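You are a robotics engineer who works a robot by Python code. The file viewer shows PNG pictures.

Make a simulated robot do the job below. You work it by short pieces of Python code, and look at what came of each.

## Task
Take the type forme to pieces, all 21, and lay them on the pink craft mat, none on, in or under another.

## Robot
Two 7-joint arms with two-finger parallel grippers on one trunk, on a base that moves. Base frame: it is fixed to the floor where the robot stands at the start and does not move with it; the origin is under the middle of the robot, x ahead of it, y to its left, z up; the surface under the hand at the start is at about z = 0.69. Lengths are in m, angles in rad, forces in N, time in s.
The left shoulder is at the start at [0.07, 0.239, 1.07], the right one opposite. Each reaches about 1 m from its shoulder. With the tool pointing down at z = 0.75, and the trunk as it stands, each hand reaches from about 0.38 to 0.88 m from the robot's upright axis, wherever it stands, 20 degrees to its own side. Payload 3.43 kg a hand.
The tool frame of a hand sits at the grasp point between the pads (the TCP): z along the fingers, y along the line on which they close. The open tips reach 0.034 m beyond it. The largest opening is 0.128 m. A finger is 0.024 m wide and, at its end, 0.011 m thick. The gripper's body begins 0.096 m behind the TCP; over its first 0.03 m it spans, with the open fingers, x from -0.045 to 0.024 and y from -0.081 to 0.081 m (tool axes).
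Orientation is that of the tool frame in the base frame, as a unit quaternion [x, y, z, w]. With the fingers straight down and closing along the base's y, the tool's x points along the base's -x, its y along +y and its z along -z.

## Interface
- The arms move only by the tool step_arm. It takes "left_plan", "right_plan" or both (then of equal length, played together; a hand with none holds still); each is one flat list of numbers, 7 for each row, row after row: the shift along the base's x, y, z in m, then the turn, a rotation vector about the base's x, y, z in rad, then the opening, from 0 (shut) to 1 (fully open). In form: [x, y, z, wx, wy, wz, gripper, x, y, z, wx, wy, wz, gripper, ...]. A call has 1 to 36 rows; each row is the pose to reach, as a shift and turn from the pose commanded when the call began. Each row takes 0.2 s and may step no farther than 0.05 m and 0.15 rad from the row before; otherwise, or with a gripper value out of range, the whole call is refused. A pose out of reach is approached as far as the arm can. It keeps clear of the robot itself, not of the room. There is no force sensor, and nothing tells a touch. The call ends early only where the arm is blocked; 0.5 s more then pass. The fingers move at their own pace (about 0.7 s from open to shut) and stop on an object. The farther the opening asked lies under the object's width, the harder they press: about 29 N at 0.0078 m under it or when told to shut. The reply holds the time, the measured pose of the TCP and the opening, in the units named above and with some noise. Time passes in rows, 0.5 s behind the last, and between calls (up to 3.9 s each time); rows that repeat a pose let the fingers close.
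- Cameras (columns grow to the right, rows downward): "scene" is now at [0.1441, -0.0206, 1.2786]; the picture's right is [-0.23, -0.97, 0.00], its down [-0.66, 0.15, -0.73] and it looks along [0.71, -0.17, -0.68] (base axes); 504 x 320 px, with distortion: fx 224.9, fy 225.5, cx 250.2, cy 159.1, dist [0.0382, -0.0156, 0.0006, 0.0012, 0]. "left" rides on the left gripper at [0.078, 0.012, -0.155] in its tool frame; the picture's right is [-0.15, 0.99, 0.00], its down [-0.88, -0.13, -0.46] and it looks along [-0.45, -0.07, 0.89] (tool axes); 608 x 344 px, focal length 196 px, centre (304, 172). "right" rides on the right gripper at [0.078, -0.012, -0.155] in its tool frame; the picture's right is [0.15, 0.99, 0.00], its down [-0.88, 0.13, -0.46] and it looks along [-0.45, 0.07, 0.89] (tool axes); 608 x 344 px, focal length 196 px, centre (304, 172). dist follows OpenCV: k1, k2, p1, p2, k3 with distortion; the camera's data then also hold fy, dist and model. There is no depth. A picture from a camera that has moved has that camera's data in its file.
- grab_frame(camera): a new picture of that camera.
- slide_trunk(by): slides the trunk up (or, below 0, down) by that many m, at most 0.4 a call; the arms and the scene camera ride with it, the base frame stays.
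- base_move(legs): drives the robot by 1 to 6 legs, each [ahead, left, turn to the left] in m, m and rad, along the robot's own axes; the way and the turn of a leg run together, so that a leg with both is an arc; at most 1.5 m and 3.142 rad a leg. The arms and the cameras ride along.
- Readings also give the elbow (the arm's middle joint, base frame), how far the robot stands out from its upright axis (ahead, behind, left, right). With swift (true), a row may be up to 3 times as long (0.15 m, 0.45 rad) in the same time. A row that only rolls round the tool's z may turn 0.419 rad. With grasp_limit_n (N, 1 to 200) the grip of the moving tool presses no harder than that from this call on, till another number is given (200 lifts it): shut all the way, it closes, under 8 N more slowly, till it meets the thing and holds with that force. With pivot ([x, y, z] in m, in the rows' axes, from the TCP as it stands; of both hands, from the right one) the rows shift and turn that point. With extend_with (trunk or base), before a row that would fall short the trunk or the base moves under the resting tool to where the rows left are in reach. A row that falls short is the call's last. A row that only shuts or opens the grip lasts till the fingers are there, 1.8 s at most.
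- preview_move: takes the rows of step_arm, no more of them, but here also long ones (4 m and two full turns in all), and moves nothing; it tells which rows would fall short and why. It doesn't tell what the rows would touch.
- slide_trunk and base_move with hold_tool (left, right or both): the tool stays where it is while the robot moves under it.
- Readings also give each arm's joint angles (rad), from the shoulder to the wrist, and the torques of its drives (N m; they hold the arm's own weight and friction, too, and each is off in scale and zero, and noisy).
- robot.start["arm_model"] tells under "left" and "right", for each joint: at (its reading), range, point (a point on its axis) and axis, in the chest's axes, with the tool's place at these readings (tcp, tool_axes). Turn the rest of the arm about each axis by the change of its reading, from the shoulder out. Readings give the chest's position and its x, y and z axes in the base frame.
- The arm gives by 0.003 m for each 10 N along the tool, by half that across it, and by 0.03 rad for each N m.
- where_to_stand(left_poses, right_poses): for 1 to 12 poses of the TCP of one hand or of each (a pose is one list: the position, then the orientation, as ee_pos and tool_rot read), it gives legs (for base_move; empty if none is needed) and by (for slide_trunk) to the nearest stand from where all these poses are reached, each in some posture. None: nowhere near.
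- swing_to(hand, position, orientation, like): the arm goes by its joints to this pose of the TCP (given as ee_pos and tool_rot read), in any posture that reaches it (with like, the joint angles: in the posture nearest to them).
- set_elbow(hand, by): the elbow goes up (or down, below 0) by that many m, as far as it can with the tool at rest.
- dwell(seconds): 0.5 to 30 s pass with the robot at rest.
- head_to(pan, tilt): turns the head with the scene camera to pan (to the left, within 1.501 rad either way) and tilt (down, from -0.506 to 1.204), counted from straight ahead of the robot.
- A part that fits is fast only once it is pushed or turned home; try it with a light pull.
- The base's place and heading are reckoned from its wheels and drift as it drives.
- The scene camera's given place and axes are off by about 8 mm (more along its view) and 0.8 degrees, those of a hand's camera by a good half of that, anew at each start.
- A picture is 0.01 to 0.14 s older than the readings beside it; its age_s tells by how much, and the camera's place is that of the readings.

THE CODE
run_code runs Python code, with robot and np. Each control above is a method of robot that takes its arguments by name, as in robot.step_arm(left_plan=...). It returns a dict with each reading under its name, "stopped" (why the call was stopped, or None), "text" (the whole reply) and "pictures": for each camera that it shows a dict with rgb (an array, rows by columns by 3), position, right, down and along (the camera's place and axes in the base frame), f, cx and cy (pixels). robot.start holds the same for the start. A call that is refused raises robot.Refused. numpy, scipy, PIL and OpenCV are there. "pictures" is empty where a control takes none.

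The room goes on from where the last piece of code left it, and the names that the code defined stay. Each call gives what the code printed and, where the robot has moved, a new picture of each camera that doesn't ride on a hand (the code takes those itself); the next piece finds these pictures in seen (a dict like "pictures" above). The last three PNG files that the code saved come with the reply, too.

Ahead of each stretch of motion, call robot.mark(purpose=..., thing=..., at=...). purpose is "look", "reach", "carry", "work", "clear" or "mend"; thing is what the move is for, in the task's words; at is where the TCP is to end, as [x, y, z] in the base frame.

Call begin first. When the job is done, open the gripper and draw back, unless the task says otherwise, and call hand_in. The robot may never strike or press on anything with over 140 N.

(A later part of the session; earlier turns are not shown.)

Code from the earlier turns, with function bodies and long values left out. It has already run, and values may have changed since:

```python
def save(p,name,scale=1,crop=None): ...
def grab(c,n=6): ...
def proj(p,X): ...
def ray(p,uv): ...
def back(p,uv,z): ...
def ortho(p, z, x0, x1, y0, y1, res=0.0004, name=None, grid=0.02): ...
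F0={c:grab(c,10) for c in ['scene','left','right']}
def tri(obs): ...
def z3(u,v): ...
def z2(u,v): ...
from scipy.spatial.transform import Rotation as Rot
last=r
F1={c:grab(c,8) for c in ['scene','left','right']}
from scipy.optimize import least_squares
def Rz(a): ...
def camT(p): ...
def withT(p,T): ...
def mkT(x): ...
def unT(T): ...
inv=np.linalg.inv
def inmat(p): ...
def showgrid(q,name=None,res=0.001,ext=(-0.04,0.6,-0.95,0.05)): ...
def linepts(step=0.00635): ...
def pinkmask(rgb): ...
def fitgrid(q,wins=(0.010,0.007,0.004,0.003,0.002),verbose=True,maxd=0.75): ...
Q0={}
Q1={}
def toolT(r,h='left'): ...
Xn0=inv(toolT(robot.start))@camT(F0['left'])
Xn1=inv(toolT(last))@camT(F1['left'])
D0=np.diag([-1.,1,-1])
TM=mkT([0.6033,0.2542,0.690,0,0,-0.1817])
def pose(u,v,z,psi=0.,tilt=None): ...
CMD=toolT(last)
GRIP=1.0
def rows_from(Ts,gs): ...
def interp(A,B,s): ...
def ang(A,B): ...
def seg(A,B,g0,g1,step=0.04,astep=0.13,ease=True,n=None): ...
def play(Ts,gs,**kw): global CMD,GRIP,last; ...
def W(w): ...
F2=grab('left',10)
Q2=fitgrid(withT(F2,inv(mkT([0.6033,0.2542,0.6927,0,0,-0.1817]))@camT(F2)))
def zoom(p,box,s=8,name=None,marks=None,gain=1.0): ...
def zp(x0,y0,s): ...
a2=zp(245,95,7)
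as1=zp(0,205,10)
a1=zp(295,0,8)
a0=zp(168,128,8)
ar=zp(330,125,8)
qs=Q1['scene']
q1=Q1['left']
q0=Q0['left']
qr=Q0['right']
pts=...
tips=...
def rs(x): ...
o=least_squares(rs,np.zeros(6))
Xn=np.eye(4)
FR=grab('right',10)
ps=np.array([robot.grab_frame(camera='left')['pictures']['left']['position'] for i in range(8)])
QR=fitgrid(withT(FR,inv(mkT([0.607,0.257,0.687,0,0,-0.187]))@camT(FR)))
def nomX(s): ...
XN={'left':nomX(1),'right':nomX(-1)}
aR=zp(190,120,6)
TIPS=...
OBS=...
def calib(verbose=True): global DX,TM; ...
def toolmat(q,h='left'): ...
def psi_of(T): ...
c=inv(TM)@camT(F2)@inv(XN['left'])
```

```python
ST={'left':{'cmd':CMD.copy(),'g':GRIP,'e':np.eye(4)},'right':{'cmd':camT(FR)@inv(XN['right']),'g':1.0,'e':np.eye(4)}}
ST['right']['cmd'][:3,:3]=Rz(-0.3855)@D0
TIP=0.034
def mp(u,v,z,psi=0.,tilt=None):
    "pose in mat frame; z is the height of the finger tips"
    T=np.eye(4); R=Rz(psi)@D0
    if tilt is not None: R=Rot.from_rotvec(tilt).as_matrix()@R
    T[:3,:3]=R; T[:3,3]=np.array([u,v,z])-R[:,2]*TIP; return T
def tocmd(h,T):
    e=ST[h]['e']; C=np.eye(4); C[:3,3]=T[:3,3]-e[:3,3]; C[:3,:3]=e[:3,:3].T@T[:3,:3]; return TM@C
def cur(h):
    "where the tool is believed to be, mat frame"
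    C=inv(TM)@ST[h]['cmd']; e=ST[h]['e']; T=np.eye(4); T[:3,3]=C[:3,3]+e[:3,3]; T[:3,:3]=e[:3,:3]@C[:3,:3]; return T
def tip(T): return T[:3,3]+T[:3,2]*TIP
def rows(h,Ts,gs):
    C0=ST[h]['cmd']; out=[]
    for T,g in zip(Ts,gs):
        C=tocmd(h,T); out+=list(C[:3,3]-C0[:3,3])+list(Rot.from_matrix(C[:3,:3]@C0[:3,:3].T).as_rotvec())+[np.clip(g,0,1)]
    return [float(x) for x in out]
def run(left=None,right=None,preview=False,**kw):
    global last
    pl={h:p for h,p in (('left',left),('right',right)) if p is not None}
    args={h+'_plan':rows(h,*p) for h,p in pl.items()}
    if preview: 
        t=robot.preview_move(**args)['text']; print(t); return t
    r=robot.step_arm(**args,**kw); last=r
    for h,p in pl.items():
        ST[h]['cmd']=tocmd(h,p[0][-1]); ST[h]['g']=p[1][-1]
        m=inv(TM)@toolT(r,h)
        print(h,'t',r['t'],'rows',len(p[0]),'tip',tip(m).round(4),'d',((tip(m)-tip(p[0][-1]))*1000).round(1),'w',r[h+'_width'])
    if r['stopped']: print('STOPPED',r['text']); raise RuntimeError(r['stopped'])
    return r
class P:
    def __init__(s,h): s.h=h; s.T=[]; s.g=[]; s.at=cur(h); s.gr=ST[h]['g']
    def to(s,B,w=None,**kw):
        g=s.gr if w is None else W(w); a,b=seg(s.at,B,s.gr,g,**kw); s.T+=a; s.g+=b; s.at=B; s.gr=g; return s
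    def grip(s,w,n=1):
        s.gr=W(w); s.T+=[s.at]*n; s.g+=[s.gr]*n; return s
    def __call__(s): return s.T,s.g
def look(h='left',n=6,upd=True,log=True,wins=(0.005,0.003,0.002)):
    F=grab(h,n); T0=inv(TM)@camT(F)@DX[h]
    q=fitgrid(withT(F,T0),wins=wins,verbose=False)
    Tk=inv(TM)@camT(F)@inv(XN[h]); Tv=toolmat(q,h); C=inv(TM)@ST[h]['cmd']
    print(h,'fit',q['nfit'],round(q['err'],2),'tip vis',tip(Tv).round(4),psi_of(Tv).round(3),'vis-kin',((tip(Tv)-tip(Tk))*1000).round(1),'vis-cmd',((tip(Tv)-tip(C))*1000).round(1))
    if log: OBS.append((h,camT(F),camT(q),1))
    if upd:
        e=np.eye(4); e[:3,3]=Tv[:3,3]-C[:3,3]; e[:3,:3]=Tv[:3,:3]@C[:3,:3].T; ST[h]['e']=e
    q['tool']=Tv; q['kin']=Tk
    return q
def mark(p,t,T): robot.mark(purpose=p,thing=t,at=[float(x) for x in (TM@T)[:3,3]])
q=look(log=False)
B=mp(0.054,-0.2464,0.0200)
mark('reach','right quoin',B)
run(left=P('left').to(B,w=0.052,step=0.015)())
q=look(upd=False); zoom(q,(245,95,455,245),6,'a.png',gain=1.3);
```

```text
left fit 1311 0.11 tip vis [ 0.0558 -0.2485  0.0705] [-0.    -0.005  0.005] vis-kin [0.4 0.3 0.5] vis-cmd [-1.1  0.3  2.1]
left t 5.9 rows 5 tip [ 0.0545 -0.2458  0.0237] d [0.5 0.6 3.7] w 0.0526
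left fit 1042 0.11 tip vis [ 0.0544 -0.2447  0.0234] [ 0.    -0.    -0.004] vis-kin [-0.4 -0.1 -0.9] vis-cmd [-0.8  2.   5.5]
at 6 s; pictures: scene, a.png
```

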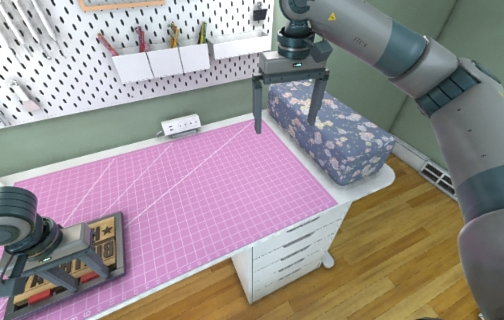

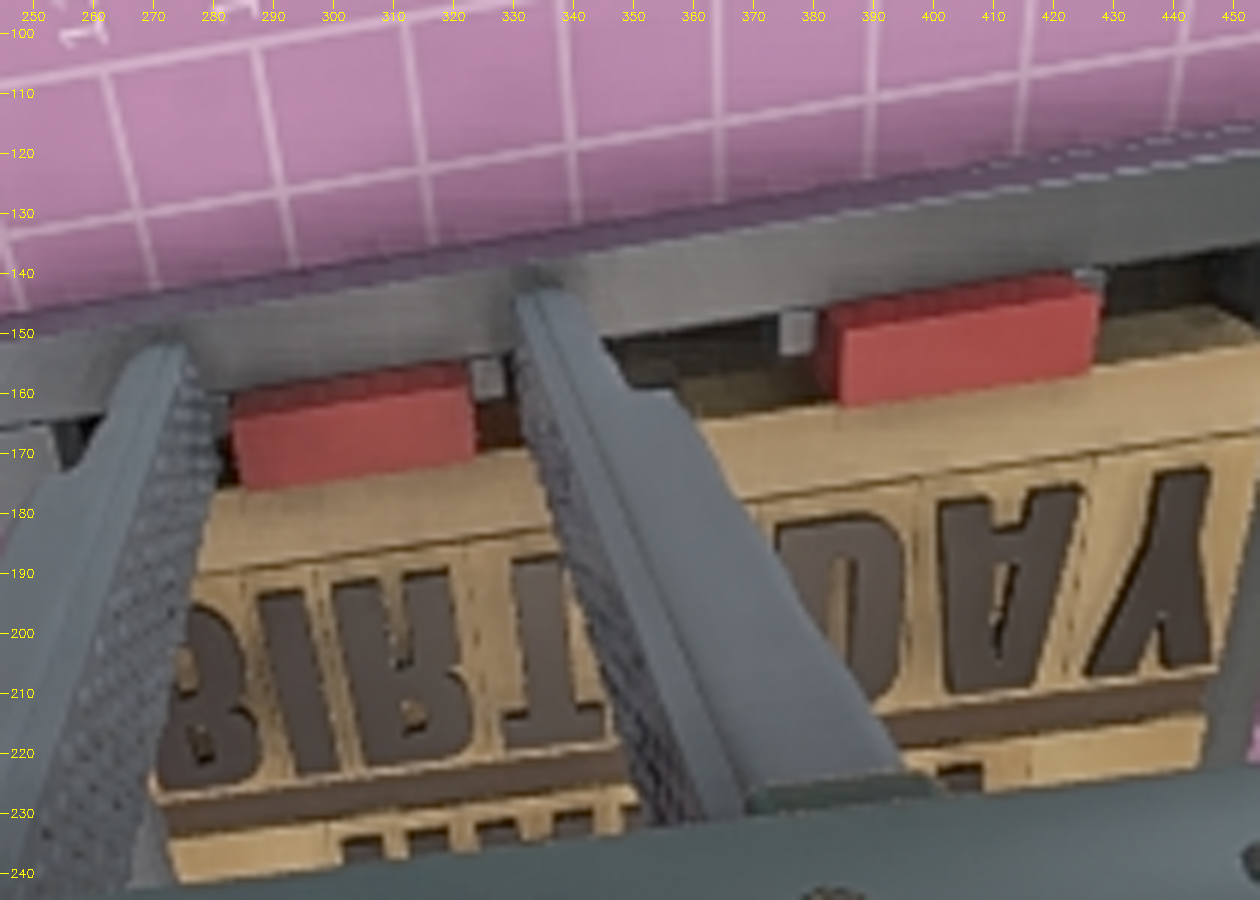

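```python
print(last['text'])
Q3=q
a3=zp(245,95,6)
pts={'quoinR far-right':[(Q3,a3(245,490)),(Q2,a2(325,436)),(q1,a1(318,93)),(q0,a0(272,208))],
'quoinR far-left':[(Q3,a3(476,455)),(Q2,a2(553,400)),(q0,a0(418,212))],
'quoinL far-right':[(Q3,a3(841,406)),(Q2,a2(903,355)),(q0,a0(645,220))],
'quoinL far-left':[(Q3,a3(1095,368)),(Q2,a2(1143,320)),(q0,a0(797,222))],
'rib':[(Q3,a3(780,357)),(Q2,a2(848,308)),(q0,a0(628,187))],
}
for k,o in pts.items():
    X,e=tri(o); print(k,X.round(4),np.abs(e).max())
Tv=Q3['tool']; w=0.0526
M=[proj(Q3,(Tv@np.array([x,s*y,0.034,1]))[:3]) for x in (-.012,.012) for s in (-1,1) for y in (w/2,w/2+0.011)]
zoom(Q3,(255,130,365,200),12,'a.png',marks=M,gain=1.3)
ortho(Q3,0.017,0.02,0.12,-0.32,-0.07,res=0.0002,name='b.png',grid=0.01);
Fs=grab('scene',8); zoom(Fs,(40,230,140,310),12,'c.png');
```

```text
t: 5.9
left_ee_pos: [0.6119, 0.0045, 0.7453]
left_tool_rot: [0.094, 0.996, 0.001, 0.0]
left_width: 0.0526
left_joint angles: [1.332, 1.133, -1.6, 2.393, -1.822, 1.478, -1.672]
left_joint torques: [15.16, 4.81, 4.08, -2.43, 0.05, -0.13, -0.07]
left_elbow: [0.607, 0.3427, 1.0196]
right_ee_pos: [0.5654, -0.5285, 0.9831]
right_tool_rot: [0.191, 0.981, 0.0, -0.001]
right_width: 0.128
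right_joint angles: [1.529, 0.67, -1.094, 1.869, -1.466, 2.011, -1.929]
right_joint torques: [26.81, 2.07, 8.54, 0.38, -0.24, 0.27, 0.3]
right_elbow: [0.3324, -0.7316, 1.0725]
left joints allow a turn about the tool's z of: [1.222, -4.712]
trunk travel left (down, up): [-0.55, 0.39]
robot x, y, heading: [0.1212, -0.1205, -0.386]
stands out: [0.615, 0.299, 0.681, 0.565]
chest position: [0.1248, -0.124, 1.0729]
chest axes: [[0.9264, -0.3765, -0.0027], [0.3765, 0.9264, 0.0], [0.0024, -0.001, 1.0]]
head pan, tilt: [-0.229, 0.744]
quoinR far-right [ 0.0688 -0.267   0.0263] 0.5
quoinR far-left [ 0.0682 -0.2267  0.0272] 0.3
quoinL far-right [ 0.0684 -0.1661  0.0277] 0.2
quoinL far-left [ 0.068  -0.1255  0.0275] 0.2
rib [ 0.0626 -0.1728  0.0175] 0.4
at 6 s; pictures: a.png, b.png, c.png
```

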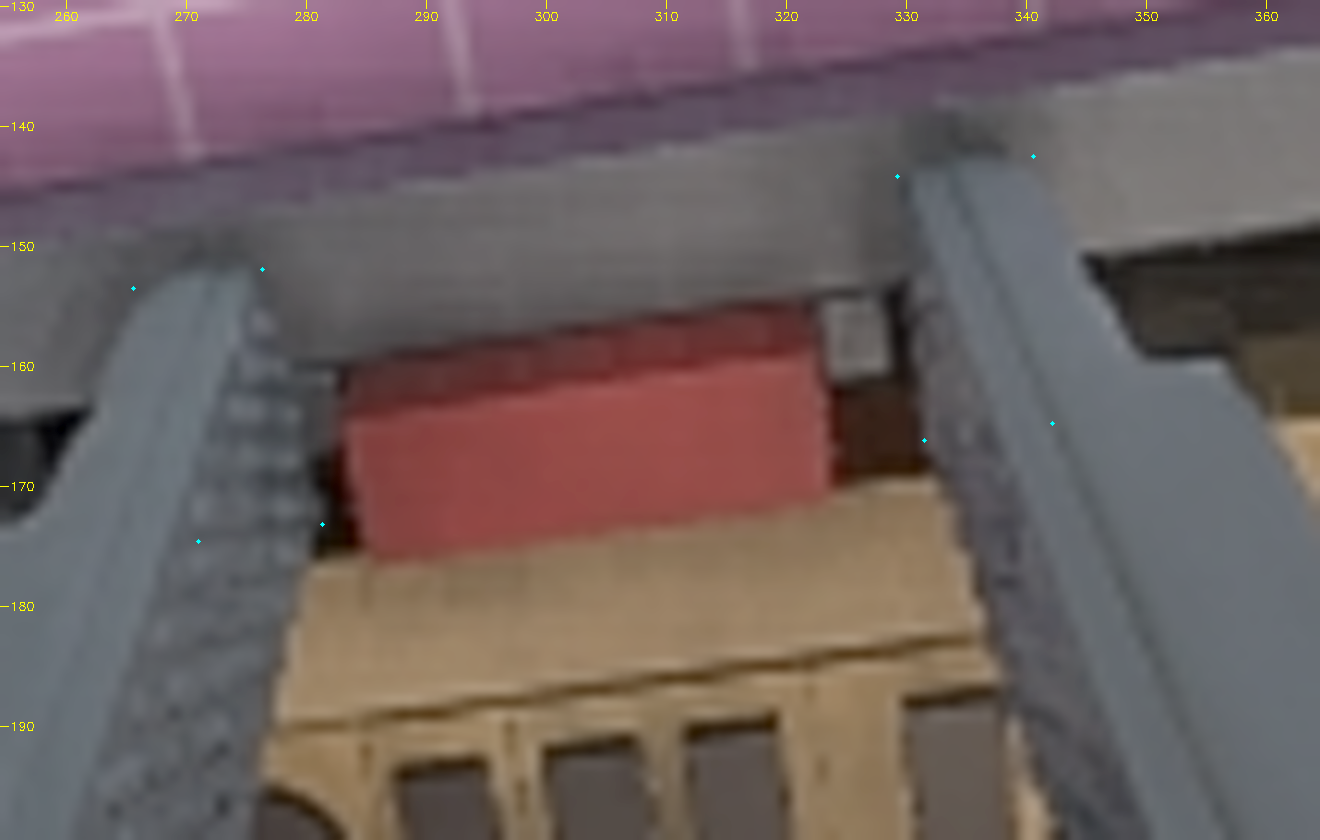

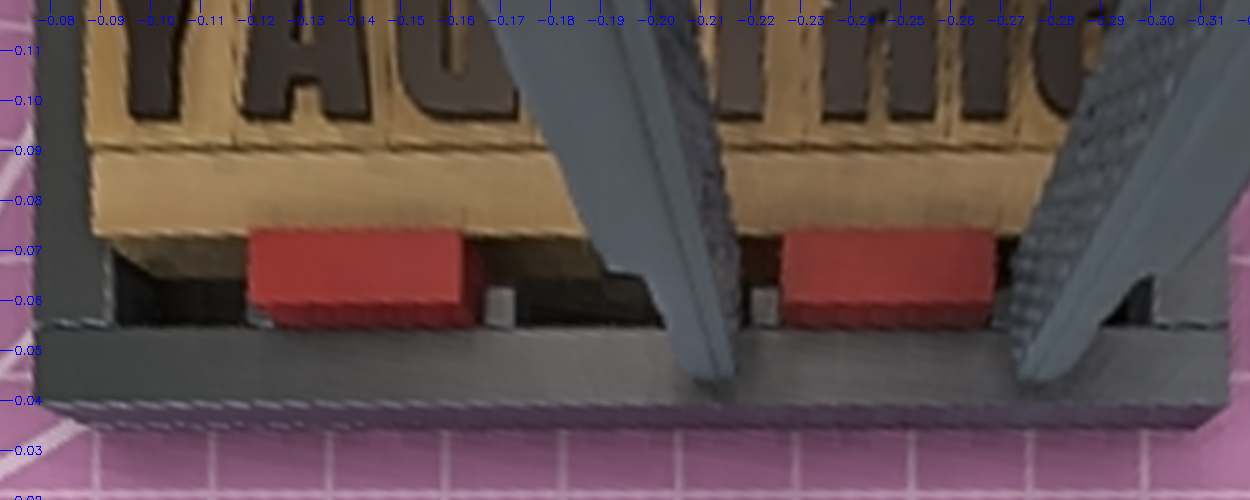

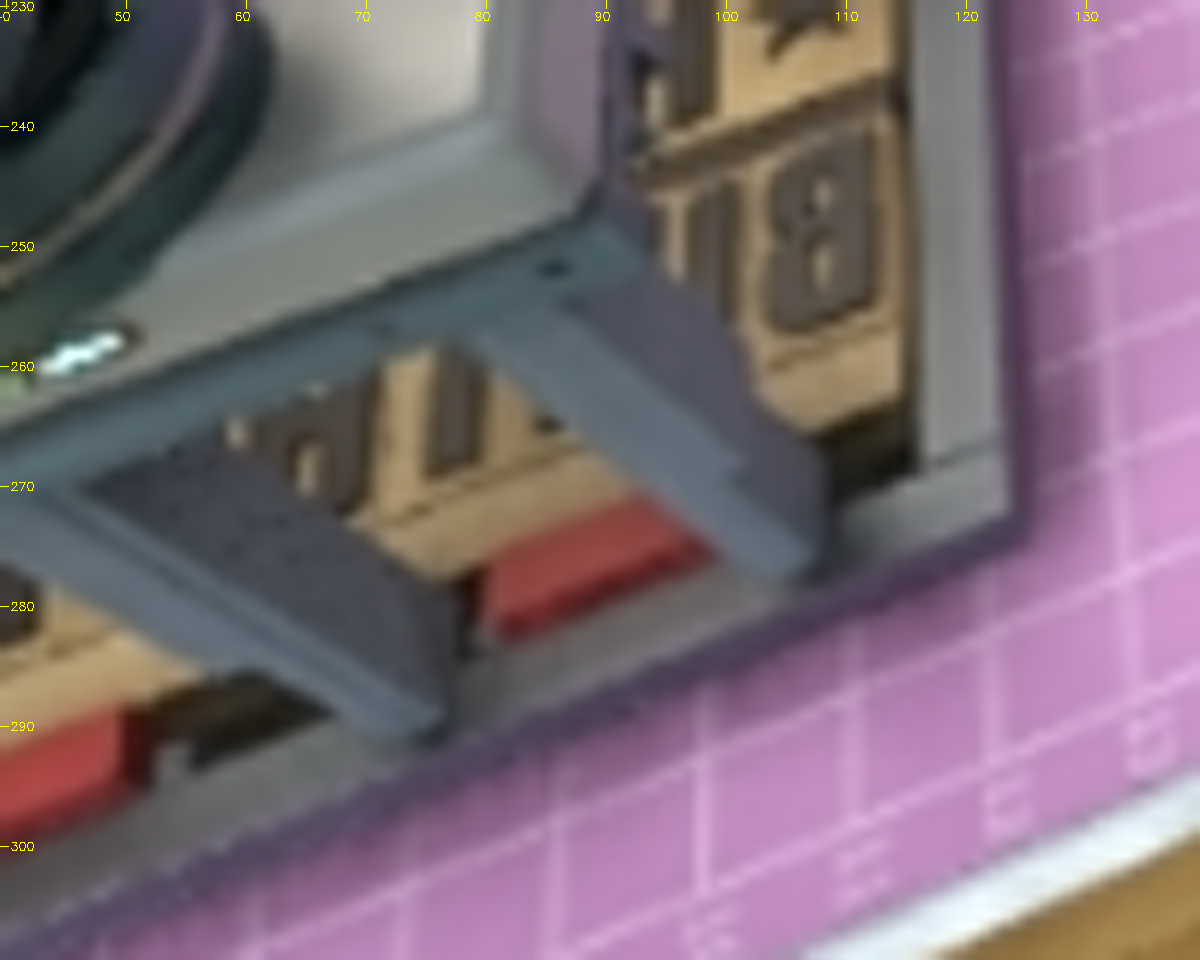

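```python
DS=inv(camT(F1['scene']))@TM@camT(Q1['scene'])
def lookS(n=8):
    F=grab('scene',n); return fitgrid(withT(F,inv(TM)@camT(F)@DS),wins=(0.005,0.004,0.003),verbose=False)
Qs=fitgrid(withT(Fs,inv(TM)@camT(Fs)@DS),wins=(0.005,0.004,0.003))
b3=zp(255,130,12); bs=zp(40,230,12)
print(tri([(Q3,b3(910,174)),(Qs,bs(440,727))]))
print(tri([(Q3,b3(930,432)),(Qs,bs(457,612))]))
print(tri([(Q3,b3(250,268)),(Qs,bs(765,590))]))
M=[proj(Qs,(Tv@np.array([x,s*y,zz,1]))[:3]) for x in (-.012,.012) for s in (-1,1) for y in (w/2,w/2+0.011) for zz in (0.034,)]
M2=[proj(Qs,[u,v,0.017]) for u in (0.039,0.0545) for v in np.arange(-0.315,-0.1,0.01)]
zoom(Qs,(55,255,125,305),18,'c.png',marks=M+M2,gain=1.3);
```

```text
grid n 2528 med|e| 0.091 shift [ 0.0014 -0.0014  0.0006] rot deg [0.08 0.09 0.02]
(array([ 0.04265809, -0.21682018,  0.02074503]), [array([ 0.2, -0.8]), array([ 0.1, -0.4])])
(array([ 0.06601257, -0.21724362,  0.01938676]), [array([ 0.1, -1.5]), array([ 0.1, -0.7])])
(array([ 0.04239321, -0.27233607,  0.02093046]), [array([ 0.1, -0.5]), array([ 0. , -0.2])])
at 6 s; pictures: c.png
```

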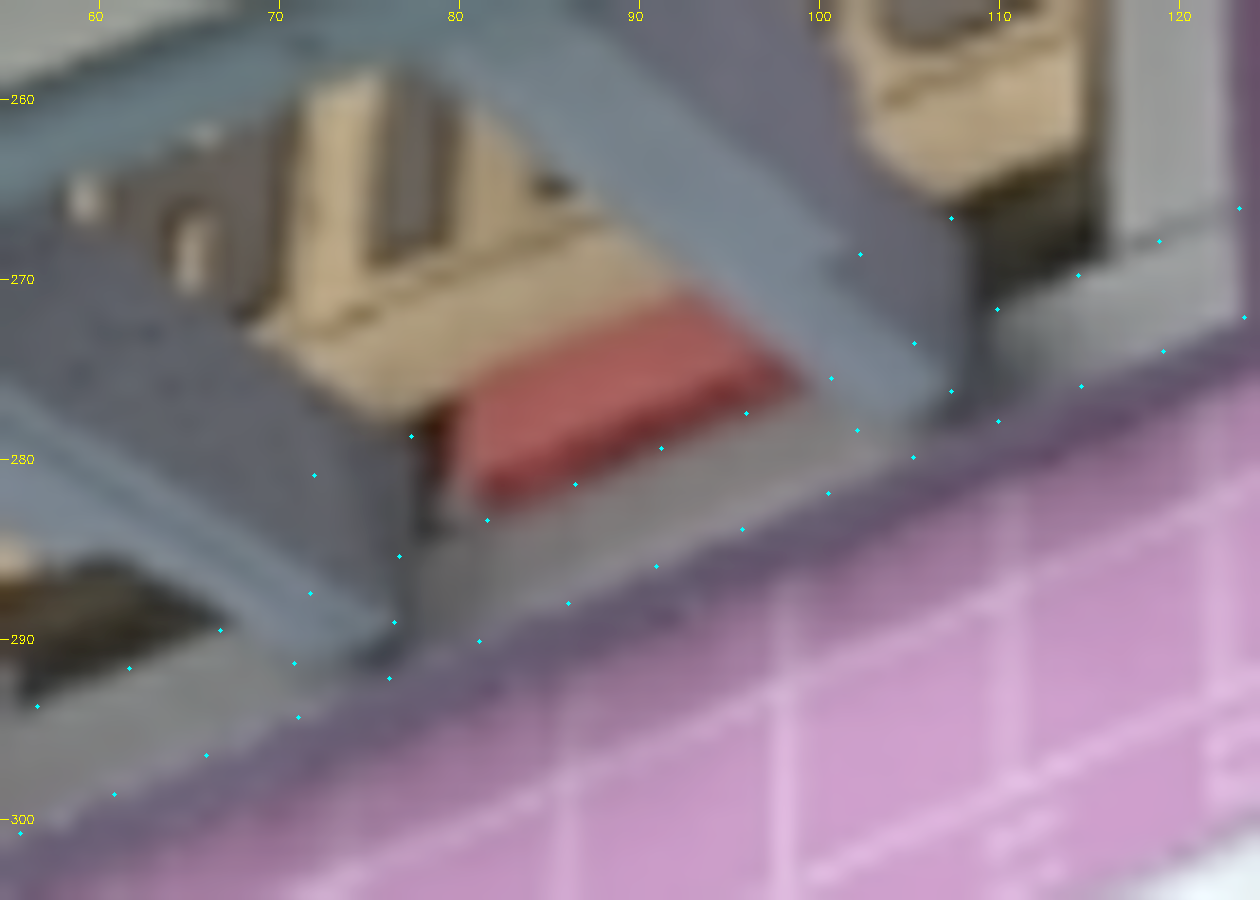

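```python
B=mp(0.054,-0.2468,0.0243)
mark('work','right quoin',B)
r=run(left=P('left').to(B,n=1).grip(0.0,1)(),grasp_limit_n=30)
print(r['left_joint torques'],r['chest axes'])
q=look(upd=False); zoom(q,(245,95,455,245),6,'a.png',gain=1.3);
```

```text
left t 6.8 rows 2 tip [ 0.0556 -0.2468  0.0255] d [ 1.6 -0.   1.2] w 0.0391
[17.89, 5.5, 6.23, -1.03, 0.11, 0.44, -0.01] [[0.9263, -0.3767, -0.0035], [0.3767, 0.9264, -0.0004], [0.0034, -0.001, 1.0]]
left fit 1056 0.12 tip vis [ 0.0546 -0.246   0.0241] [-0.001  0.004 -0.006] vis-kin [ 0.  -1.2 -2.2] vis-cmd [-0.5  1.1  1.9]
at 7 s; pictures: scene, a.png
```

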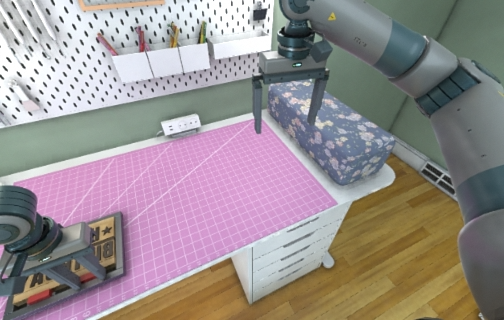

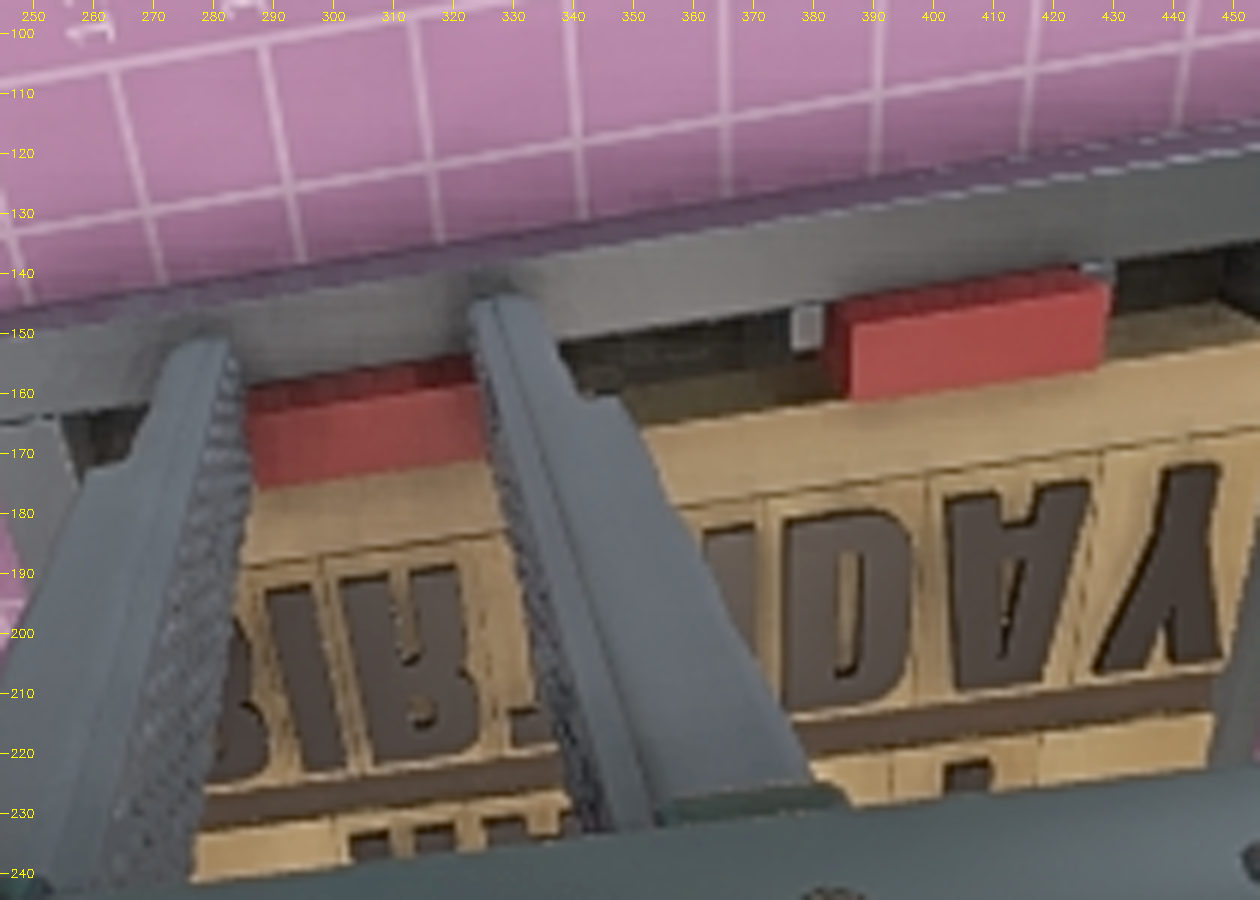

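```python
B=mp(0.054,-0.2468,0.0335)
mark('work','right quoin',B)
r=run(left=P('left').to(B,n=2)())
print(r['left_joint torques'],r['chest axes'])
q=look(upd=False); zoom(q,(245,95,455,245),6,'a.png',gain=1.3);
Qs=lookS(); zoom(Qs,(0,205,135,320),8,'c.png',marks=[proj(Qs,[u,v,0.018]) for u in (0.039,0.227) for v in (-0.078,-0.315)]);
```

```text
left t 7.6 rows 2 tip [ 0.0534 -0.2449  0.033 ] d [-0.6  1.9 -0.5] w 0.0391
[19.09, 5.06, 7.25, -1.64, 0.21, 0.36, -0.06] [[0.9264, -0.3765, -0.0036], [0.3765, 0.9264, -0.0005], [0.0035, -0.0009, 1.0]]
left fit 1124 0.12 tip vis [ 0.0539 -0.2454  0.0317] [-0.001  0.005 -0.005] vis-kin [-2.3 -0.6 -2.4] vis-cmd [-1.3  1.7  0.4]
at 8 s; pictures: scene, a.png, c.png
```

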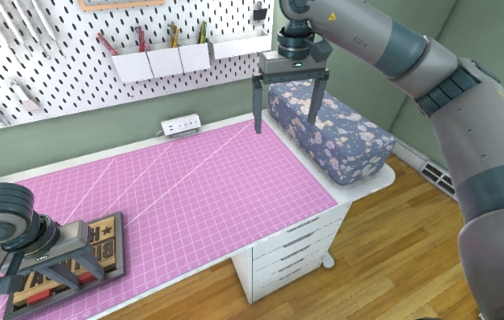

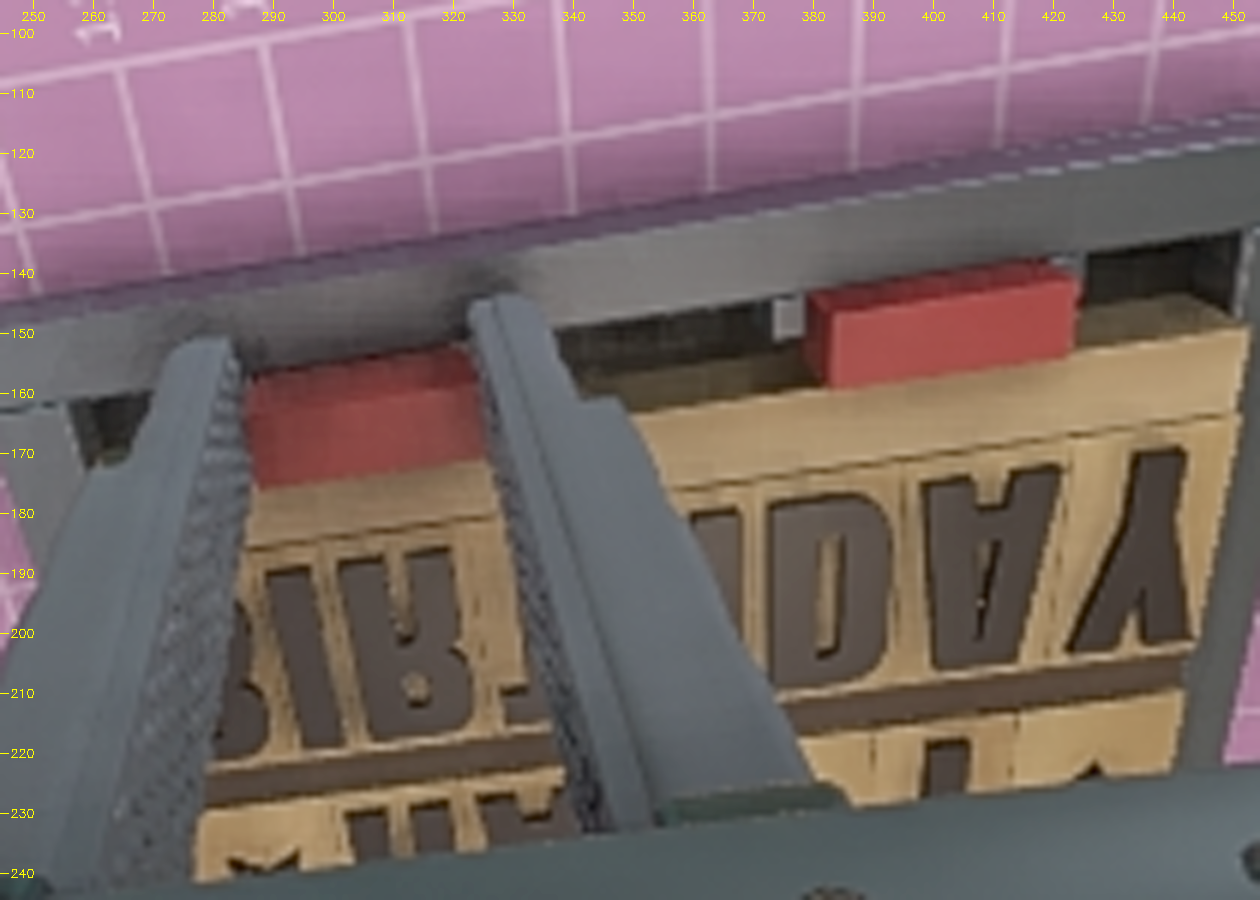

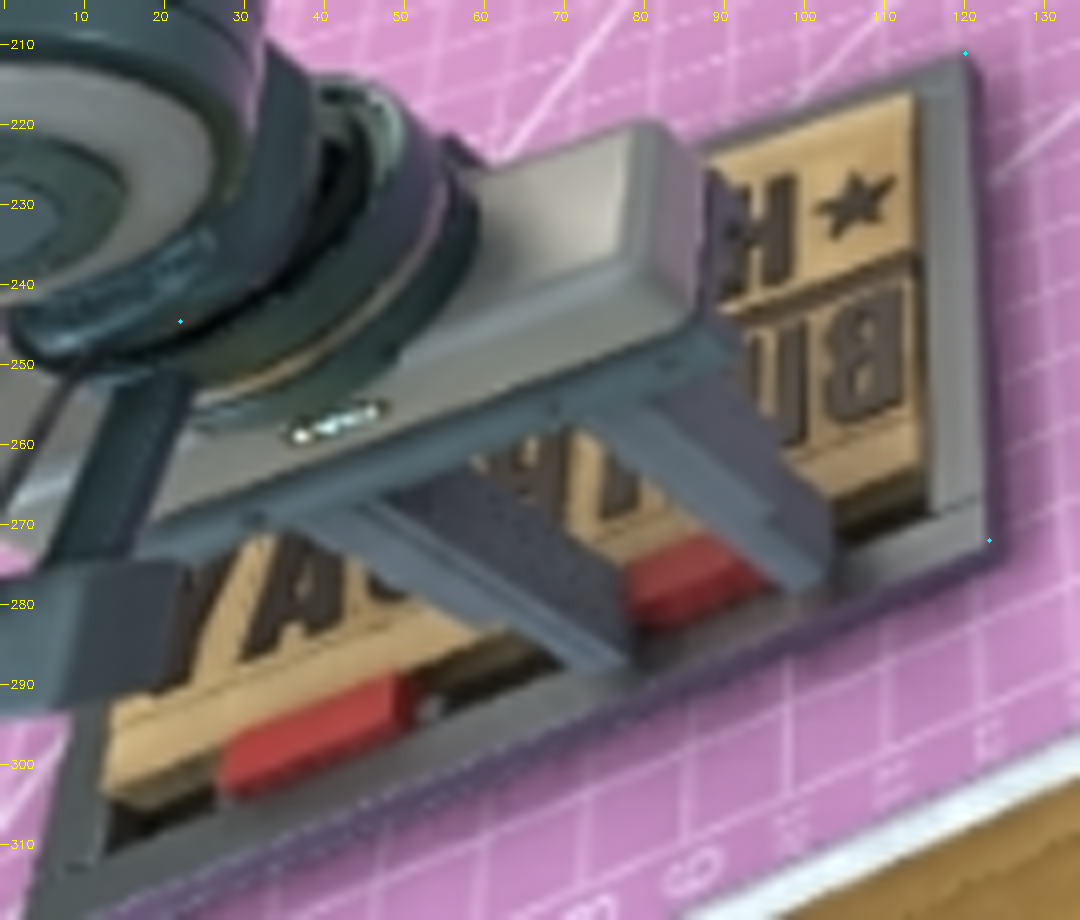

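```python
def curve(Ks,rad=0.02):
    "dense pose list through key poses with rounded corners"
    rads=rad if hasattr(rad,'__len__') else [rad]*(len(Ks)-2)
    out=[Ks[0]]; prev=Ks[0]
    for i in range(1,len(Ks)-1):
        A,B,C=Ks[i-1],Ks[i],Ks[i+1]
        d0=np.linalg.norm(B[:3,3]-A[:3,3]); d1=np.linalg.norm(C[:3,3]-B[:3,3])
        r0,r1=(rads[i-1] if hasattr(rads[i-1],'__len__') else (rads[i-1],)*2)
        f0=min(r0/max(d0,1e-6),1.0 if i==1 else 0.5); f1=min(r1/max(d1,1e-6),1.0 if i==len(Ks)-2 else 0.5)
        a=interp(B,A,f0); c=interp(B,C,f1)
        out+=[interp(prev,a,t) for t in np.linspace(0,1,25)[1:]]
        out+=[interp(interp(a,B,t),interp(B,c,t),t) for t in np.linspace(0,1,25)[1:]]
        prev=c
    out+=[interp(prev,Ks[-1],t) for t in np.linspace(0,1,25)[1:]]
    return out
def timed(D,v0=0.010,v1=0.008,vmax=0.045,amax=0.135,acc=0.012,n=None):
    dl=np.array([max(np.linalg.norm(b[:3,3]-a[:3,3]),ang(a,b)*vmax/amax) for a,b in zip(D[:-1],D[1:])])+1e-9
    s=np.r_[0,np.cumsum(dl)]; sm=(s[1:]+s[:-1])/2
    v=np.minimum(vmax,np.minimum(np.sqrt(v0**2+2*acc*sm*0.6),np.sqrt(v1**2+2*acc*(s[-1]-sm)*0.6)))
    t=np.r_[0,np.cumsum(dl/v)]
    if n is None: n=max(1,int(np.ceil(t[-1])))
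    k=np.interp(np.arange(1,n+1)/n*t[-1],t,np.arange(len(D)))
    return [interp(D[min(int(x),len(D)-2)],D[min(int(x),len(D)-2)+1],x-min(int(x),len(D)-2)) for x in k]
def via(s,Ks,w=None,rad=0.02,wspan=(0.2,0.8),**kw):
    Ts=timed(curve([s.at]+Ks,rad),**kw); g=s.gr if w is None else W(w)
    t=np.clip((np.arange(1,len(Ts)+1)/len(Ts)-wspan[0])/(wspan[1]-wspan[0]),0,1)
    s.T+=Ts; s.g+=[s.gr+(g-s.gr)*x for x in t]; s.at=Ks[-1]; s.gr=g; return s
P.via=via
B=mp(0.15,-0.032,0.040)
mark('carry','right quoin',mp(0.15,-0.032,0.021))
p=P('left').via([mp(0.054,-0.2468,0.072),mp(0.15,-0.032,0.072),B],rad=[(0.016,0.03),(0.03,0.02)])
print(np.array([tip(T) for T in p.T]).round(3))
r=run(left=p())
q=look(); zoom(q,(255,120,365,200),10,'a.png',gain=1.3,marks=[proj(q,[0.15+0.001,-0.032,z]) for z in (0.0435,0.0335,0.0235,0.0135)]);
```

```text
[[ 0.054 -0.247  0.046]
 [ 0.055 -0.244  0.065]
 [ 0.065 -0.222  0.072]
 [ 0.078 -0.193  0.072]
 [ 0.094 -0.158  0.072]
 [ 0.111 -0.119  0.072]
 [ 0.126 -0.086  0.072]
 [ 0.138 -0.058  0.072]
 [ 0.147 -0.038  0.066]
 [ 0.15  -0.032  0.051]
 [ 0.15  -0.032  0.04 ]]
left t 10.8 rows 11 tip [ 0.1499 -0.0322  0.0402] d [-0.1 -0.2  0.2] w 0.0391
left fit 773 0.11 tip vis [ 0.1502 -0.0318  0.0387] [-0.002  0.005 -0.005] vis-kin [-1.3 -0.  -1.6] vis-cmd [-0.9  0.5  0.8]
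at 11 s; pictures: scene, a.png
```

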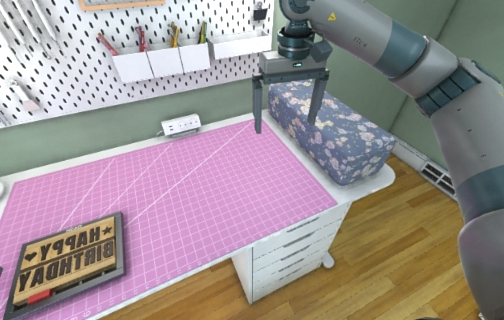

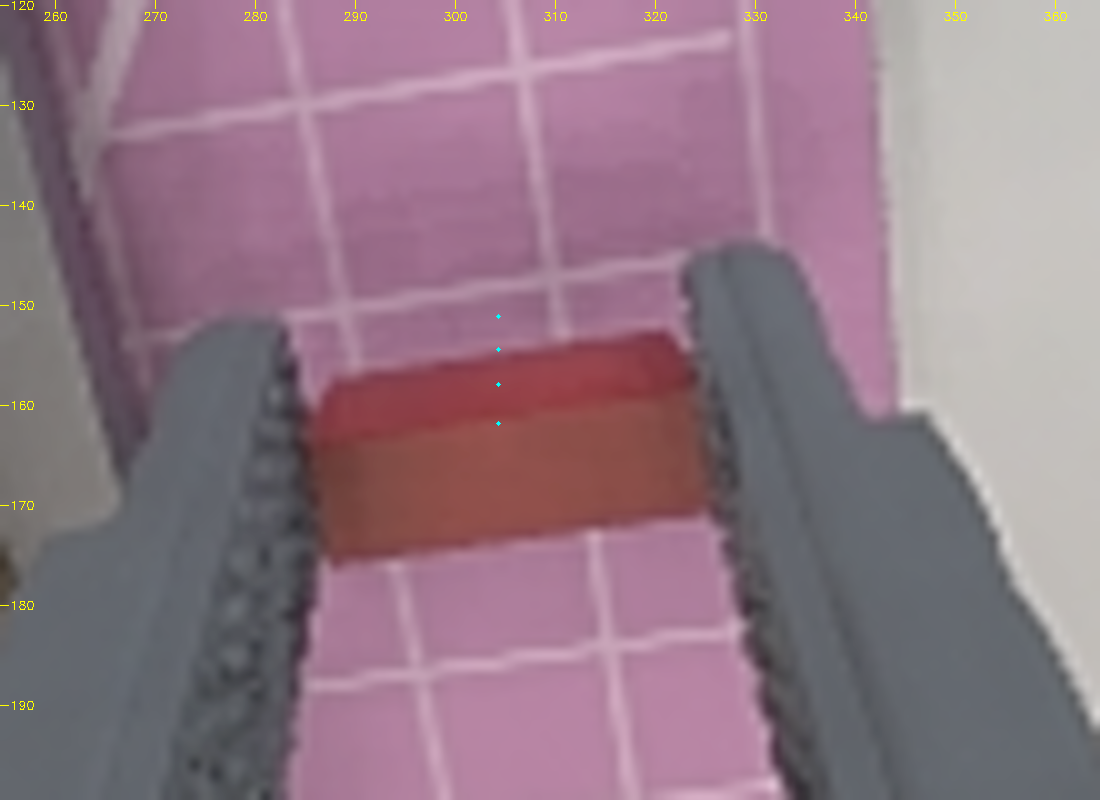

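```python
B=mp(0.15,-0.032,0.0208)
mark('carry','right quoin',B)
r=run(left=P('left').to(B,n=3).grip(0.0,1)()); print(r['left_joint torques'])
q=look(upd=False)
mark('clear','right quoin',mp(0.15,-0.032,0.05))
r=run(left=P('left').grip(0.052)())
B=mp(0.054,-0.1458,0.040)
mark('reach','left quoin',mp(0.054,-0.1458,0.0245))
r=run(left=P('left').via([mp(0.15,-0.032,0.058),mp(0.054,-0.1458,0.058),B],rad=[(0.018,0.03),(0.03,0.014)])())
q=look(); Q4=q; save(q,'l.png',2); ortho(q,0.025,0.02,0.2,-0.32,0.0,res=0.00025,name='b.png',grid=0.01);
```

```text
left t 11.7 rows 4 tip [ 0.1493 -0.0327  0.0225] d [-0.7 -0.7  1.7] w 0.0391
[15.13, 8.25, 8.24, -2.13, 0.03, 0.22, -0.06]
left fit 640 0.11 tip vis [ 0.1495 -0.0318  0.0214] [ 0.002 -0.001  0.003] vis-kin [-1.1  0.4 -0.7] vis-cmd [-1.4  0.7  1.4]
left t 12.2 rows 1 tip [ 0.1497 -0.0329  0.0222] d [-0.3 -0.9  1.4] w 0.0516
left t 14.5 rows 9 tip [ 0.0546 -0.1449  0.0409] d [0.6 0.9 0.9] w 0.0516
left fit 962 0.12 tip vis [ 0.0545 -0.1451  0.0407] [ 0.    -0.002  0.002] vis-kin [-1.3 -0.6 -0.6] vis-cmd [-0.4  1.2  1.4]
at 15 s; pictures: scene, l.png, b.png
```

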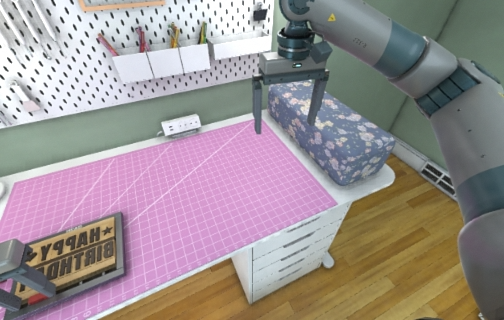

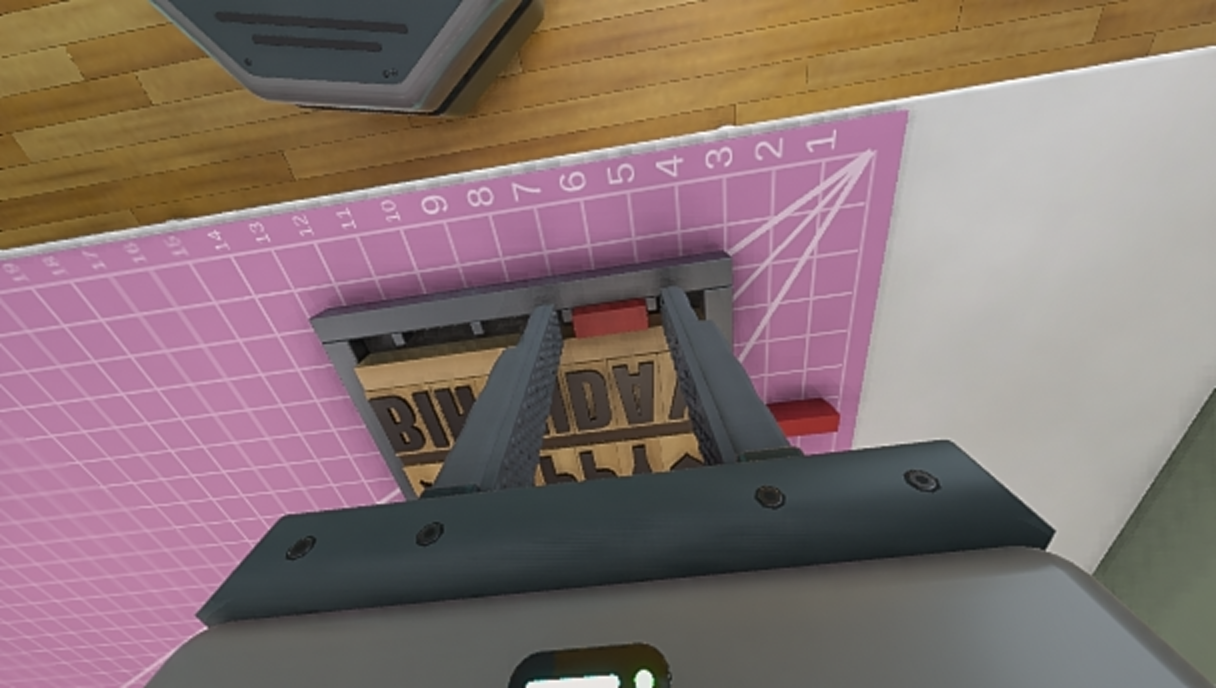

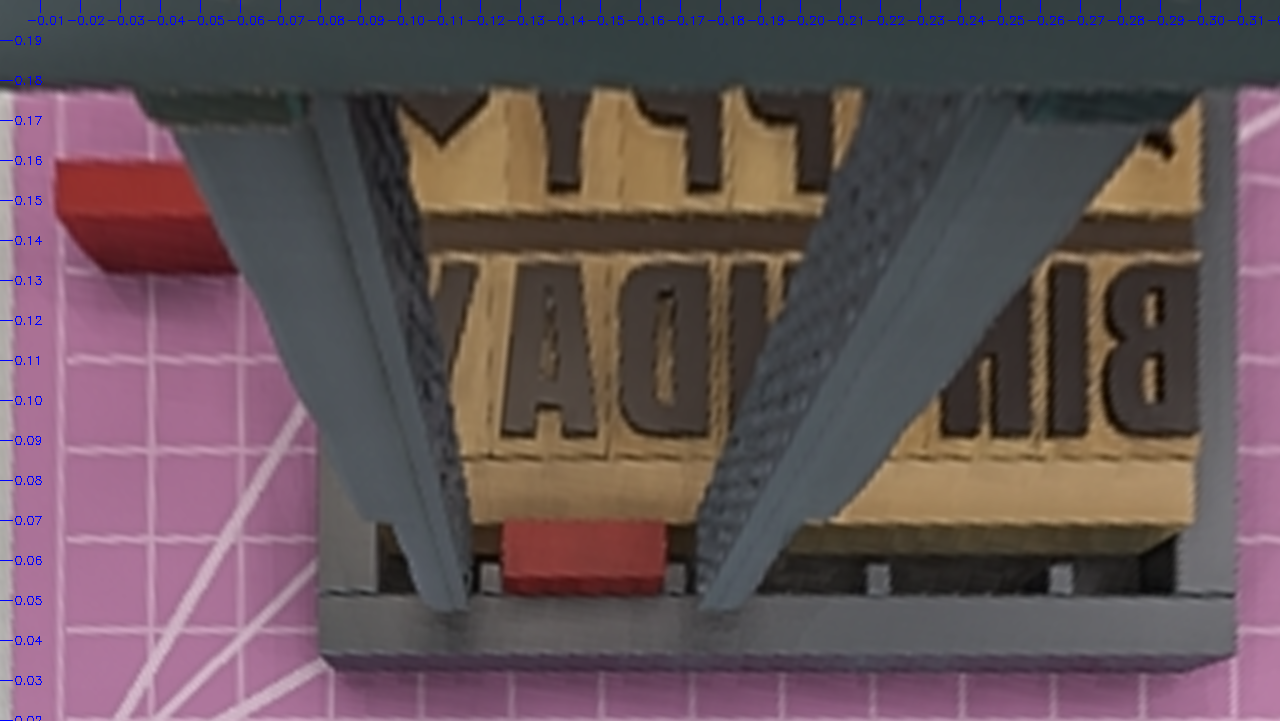

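```python
B=mp(0.054,-0.1458,0.0247)
mark('reach','left quoin',B)
r=run(left=P('left').to(B,n=2).grip(0.0)())
assert 0.036<r['left_width']<0.042
B=mp(0.054,-0.1458,0.034)
mark('work','left quoin',B)
r=run(left=P('left').to(B,n=2)()); print(r['left_joint torques'])
q=look(upd=False); ortho(q,0.018,0.02,0.2,-0.32,0.0,res=0.00025,name='b.png',grid=0.01);
```

```text
left t 15.8 rows 3 tip [ 0.054  -0.1457  0.0246] d [-0.   0.1 -0.1] w 0.0389
left t 17.4 rows 2 tip [ 0.0534 -0.1448  0.0338] d [-0.6  1.  -0.2] w 0.0389
[14.06, 7.04, 6.78, -2.02, 0.08, 0.2, -0.06]
left fit 932 0.12 tip vis [ 0.0534 -0.1454  0.0327] [0.    0.001 0.002] vis-kin [ 0.  -0.4 -1.9] vis-cmd [-1.   1.6  0.2]
at 17 s; pictures: scene, b.png
```

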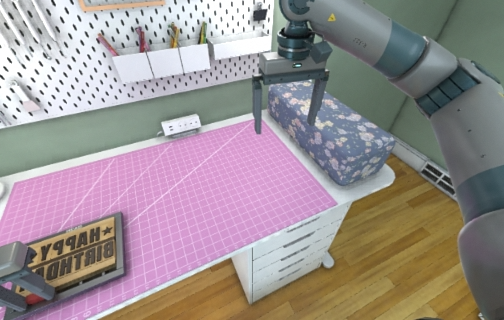

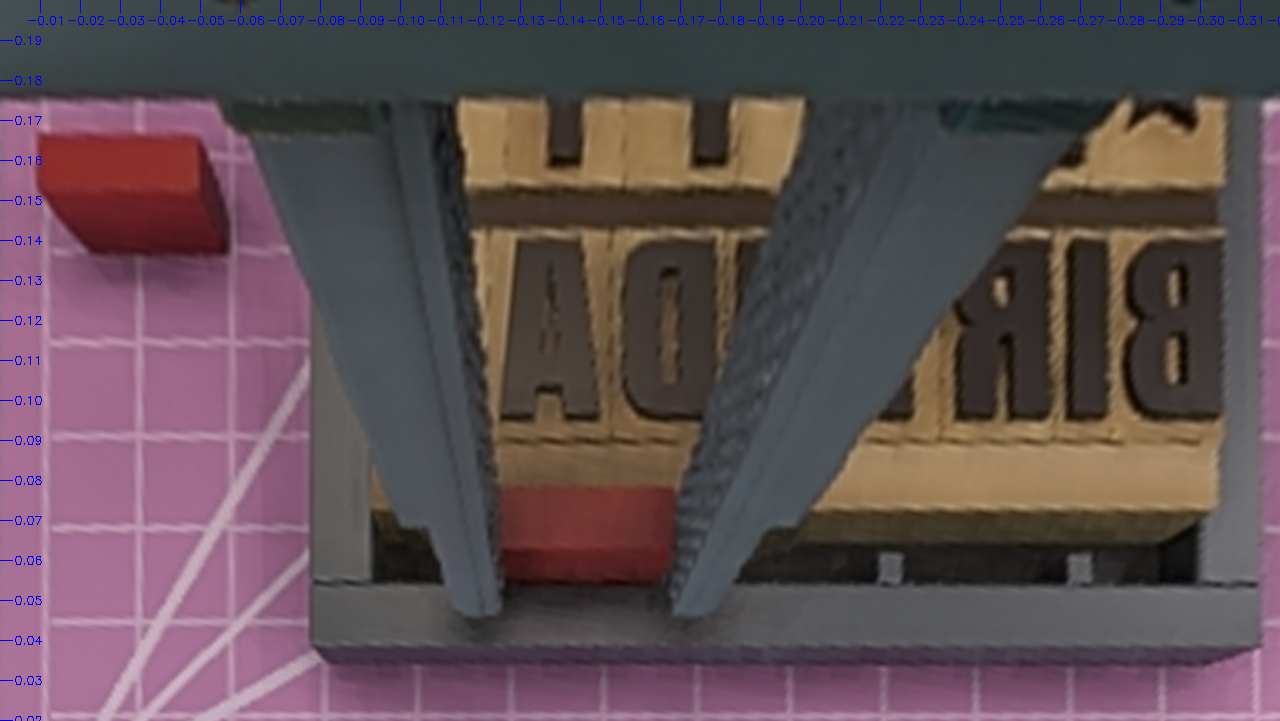

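```python
B=mp(0.095,-0.032,0.0215)
mark('carry','left quoin',B)
r=run(left=P('left').via([mp(0.054,-0.1458,0.068),mp(0.095,-0.032,0.068),B],rad=[(0.014,0.03),(0.025,0.02)],v1=0.003).grip(0.0,1)())
mark('clear','left quoin',B)
r=run(left=P('left').grip(0.052)())
q=look(upd=False); Q5=q; save(q,'l.png',2); ortho(q,0.025,0.02,0.2,-0.32,0.0,res=0.00025,name='b.png',grid=0.01);
Qs=lookS(); ortho(Qs,0.025,0.02,0.24,-0.33,-0.05,res=0.00025,name='c.png',grid=0.01);
```

```text
left t 19.7 rows 10 tip [ 0.0934 -0.0328  0.0215] d [-1.6 -0.8 -0. ] w 0.0389
left t 20.3 rows 1 tip [ 0.0933 -0.0331  0.021 ] d [-1.7 -1.1 -0.5] w 0.0519
left fit 591 0.1 tip vis [ 0.0933 -0.0315  0.02  ] [-0.001  0.001  0.002] vis-kin [-0.7 -0.2 -2. ] vis-cmd [-2.1  1.8 -0. ]
at 20 s; pictures: scene, l.png, b.png, c.png
```

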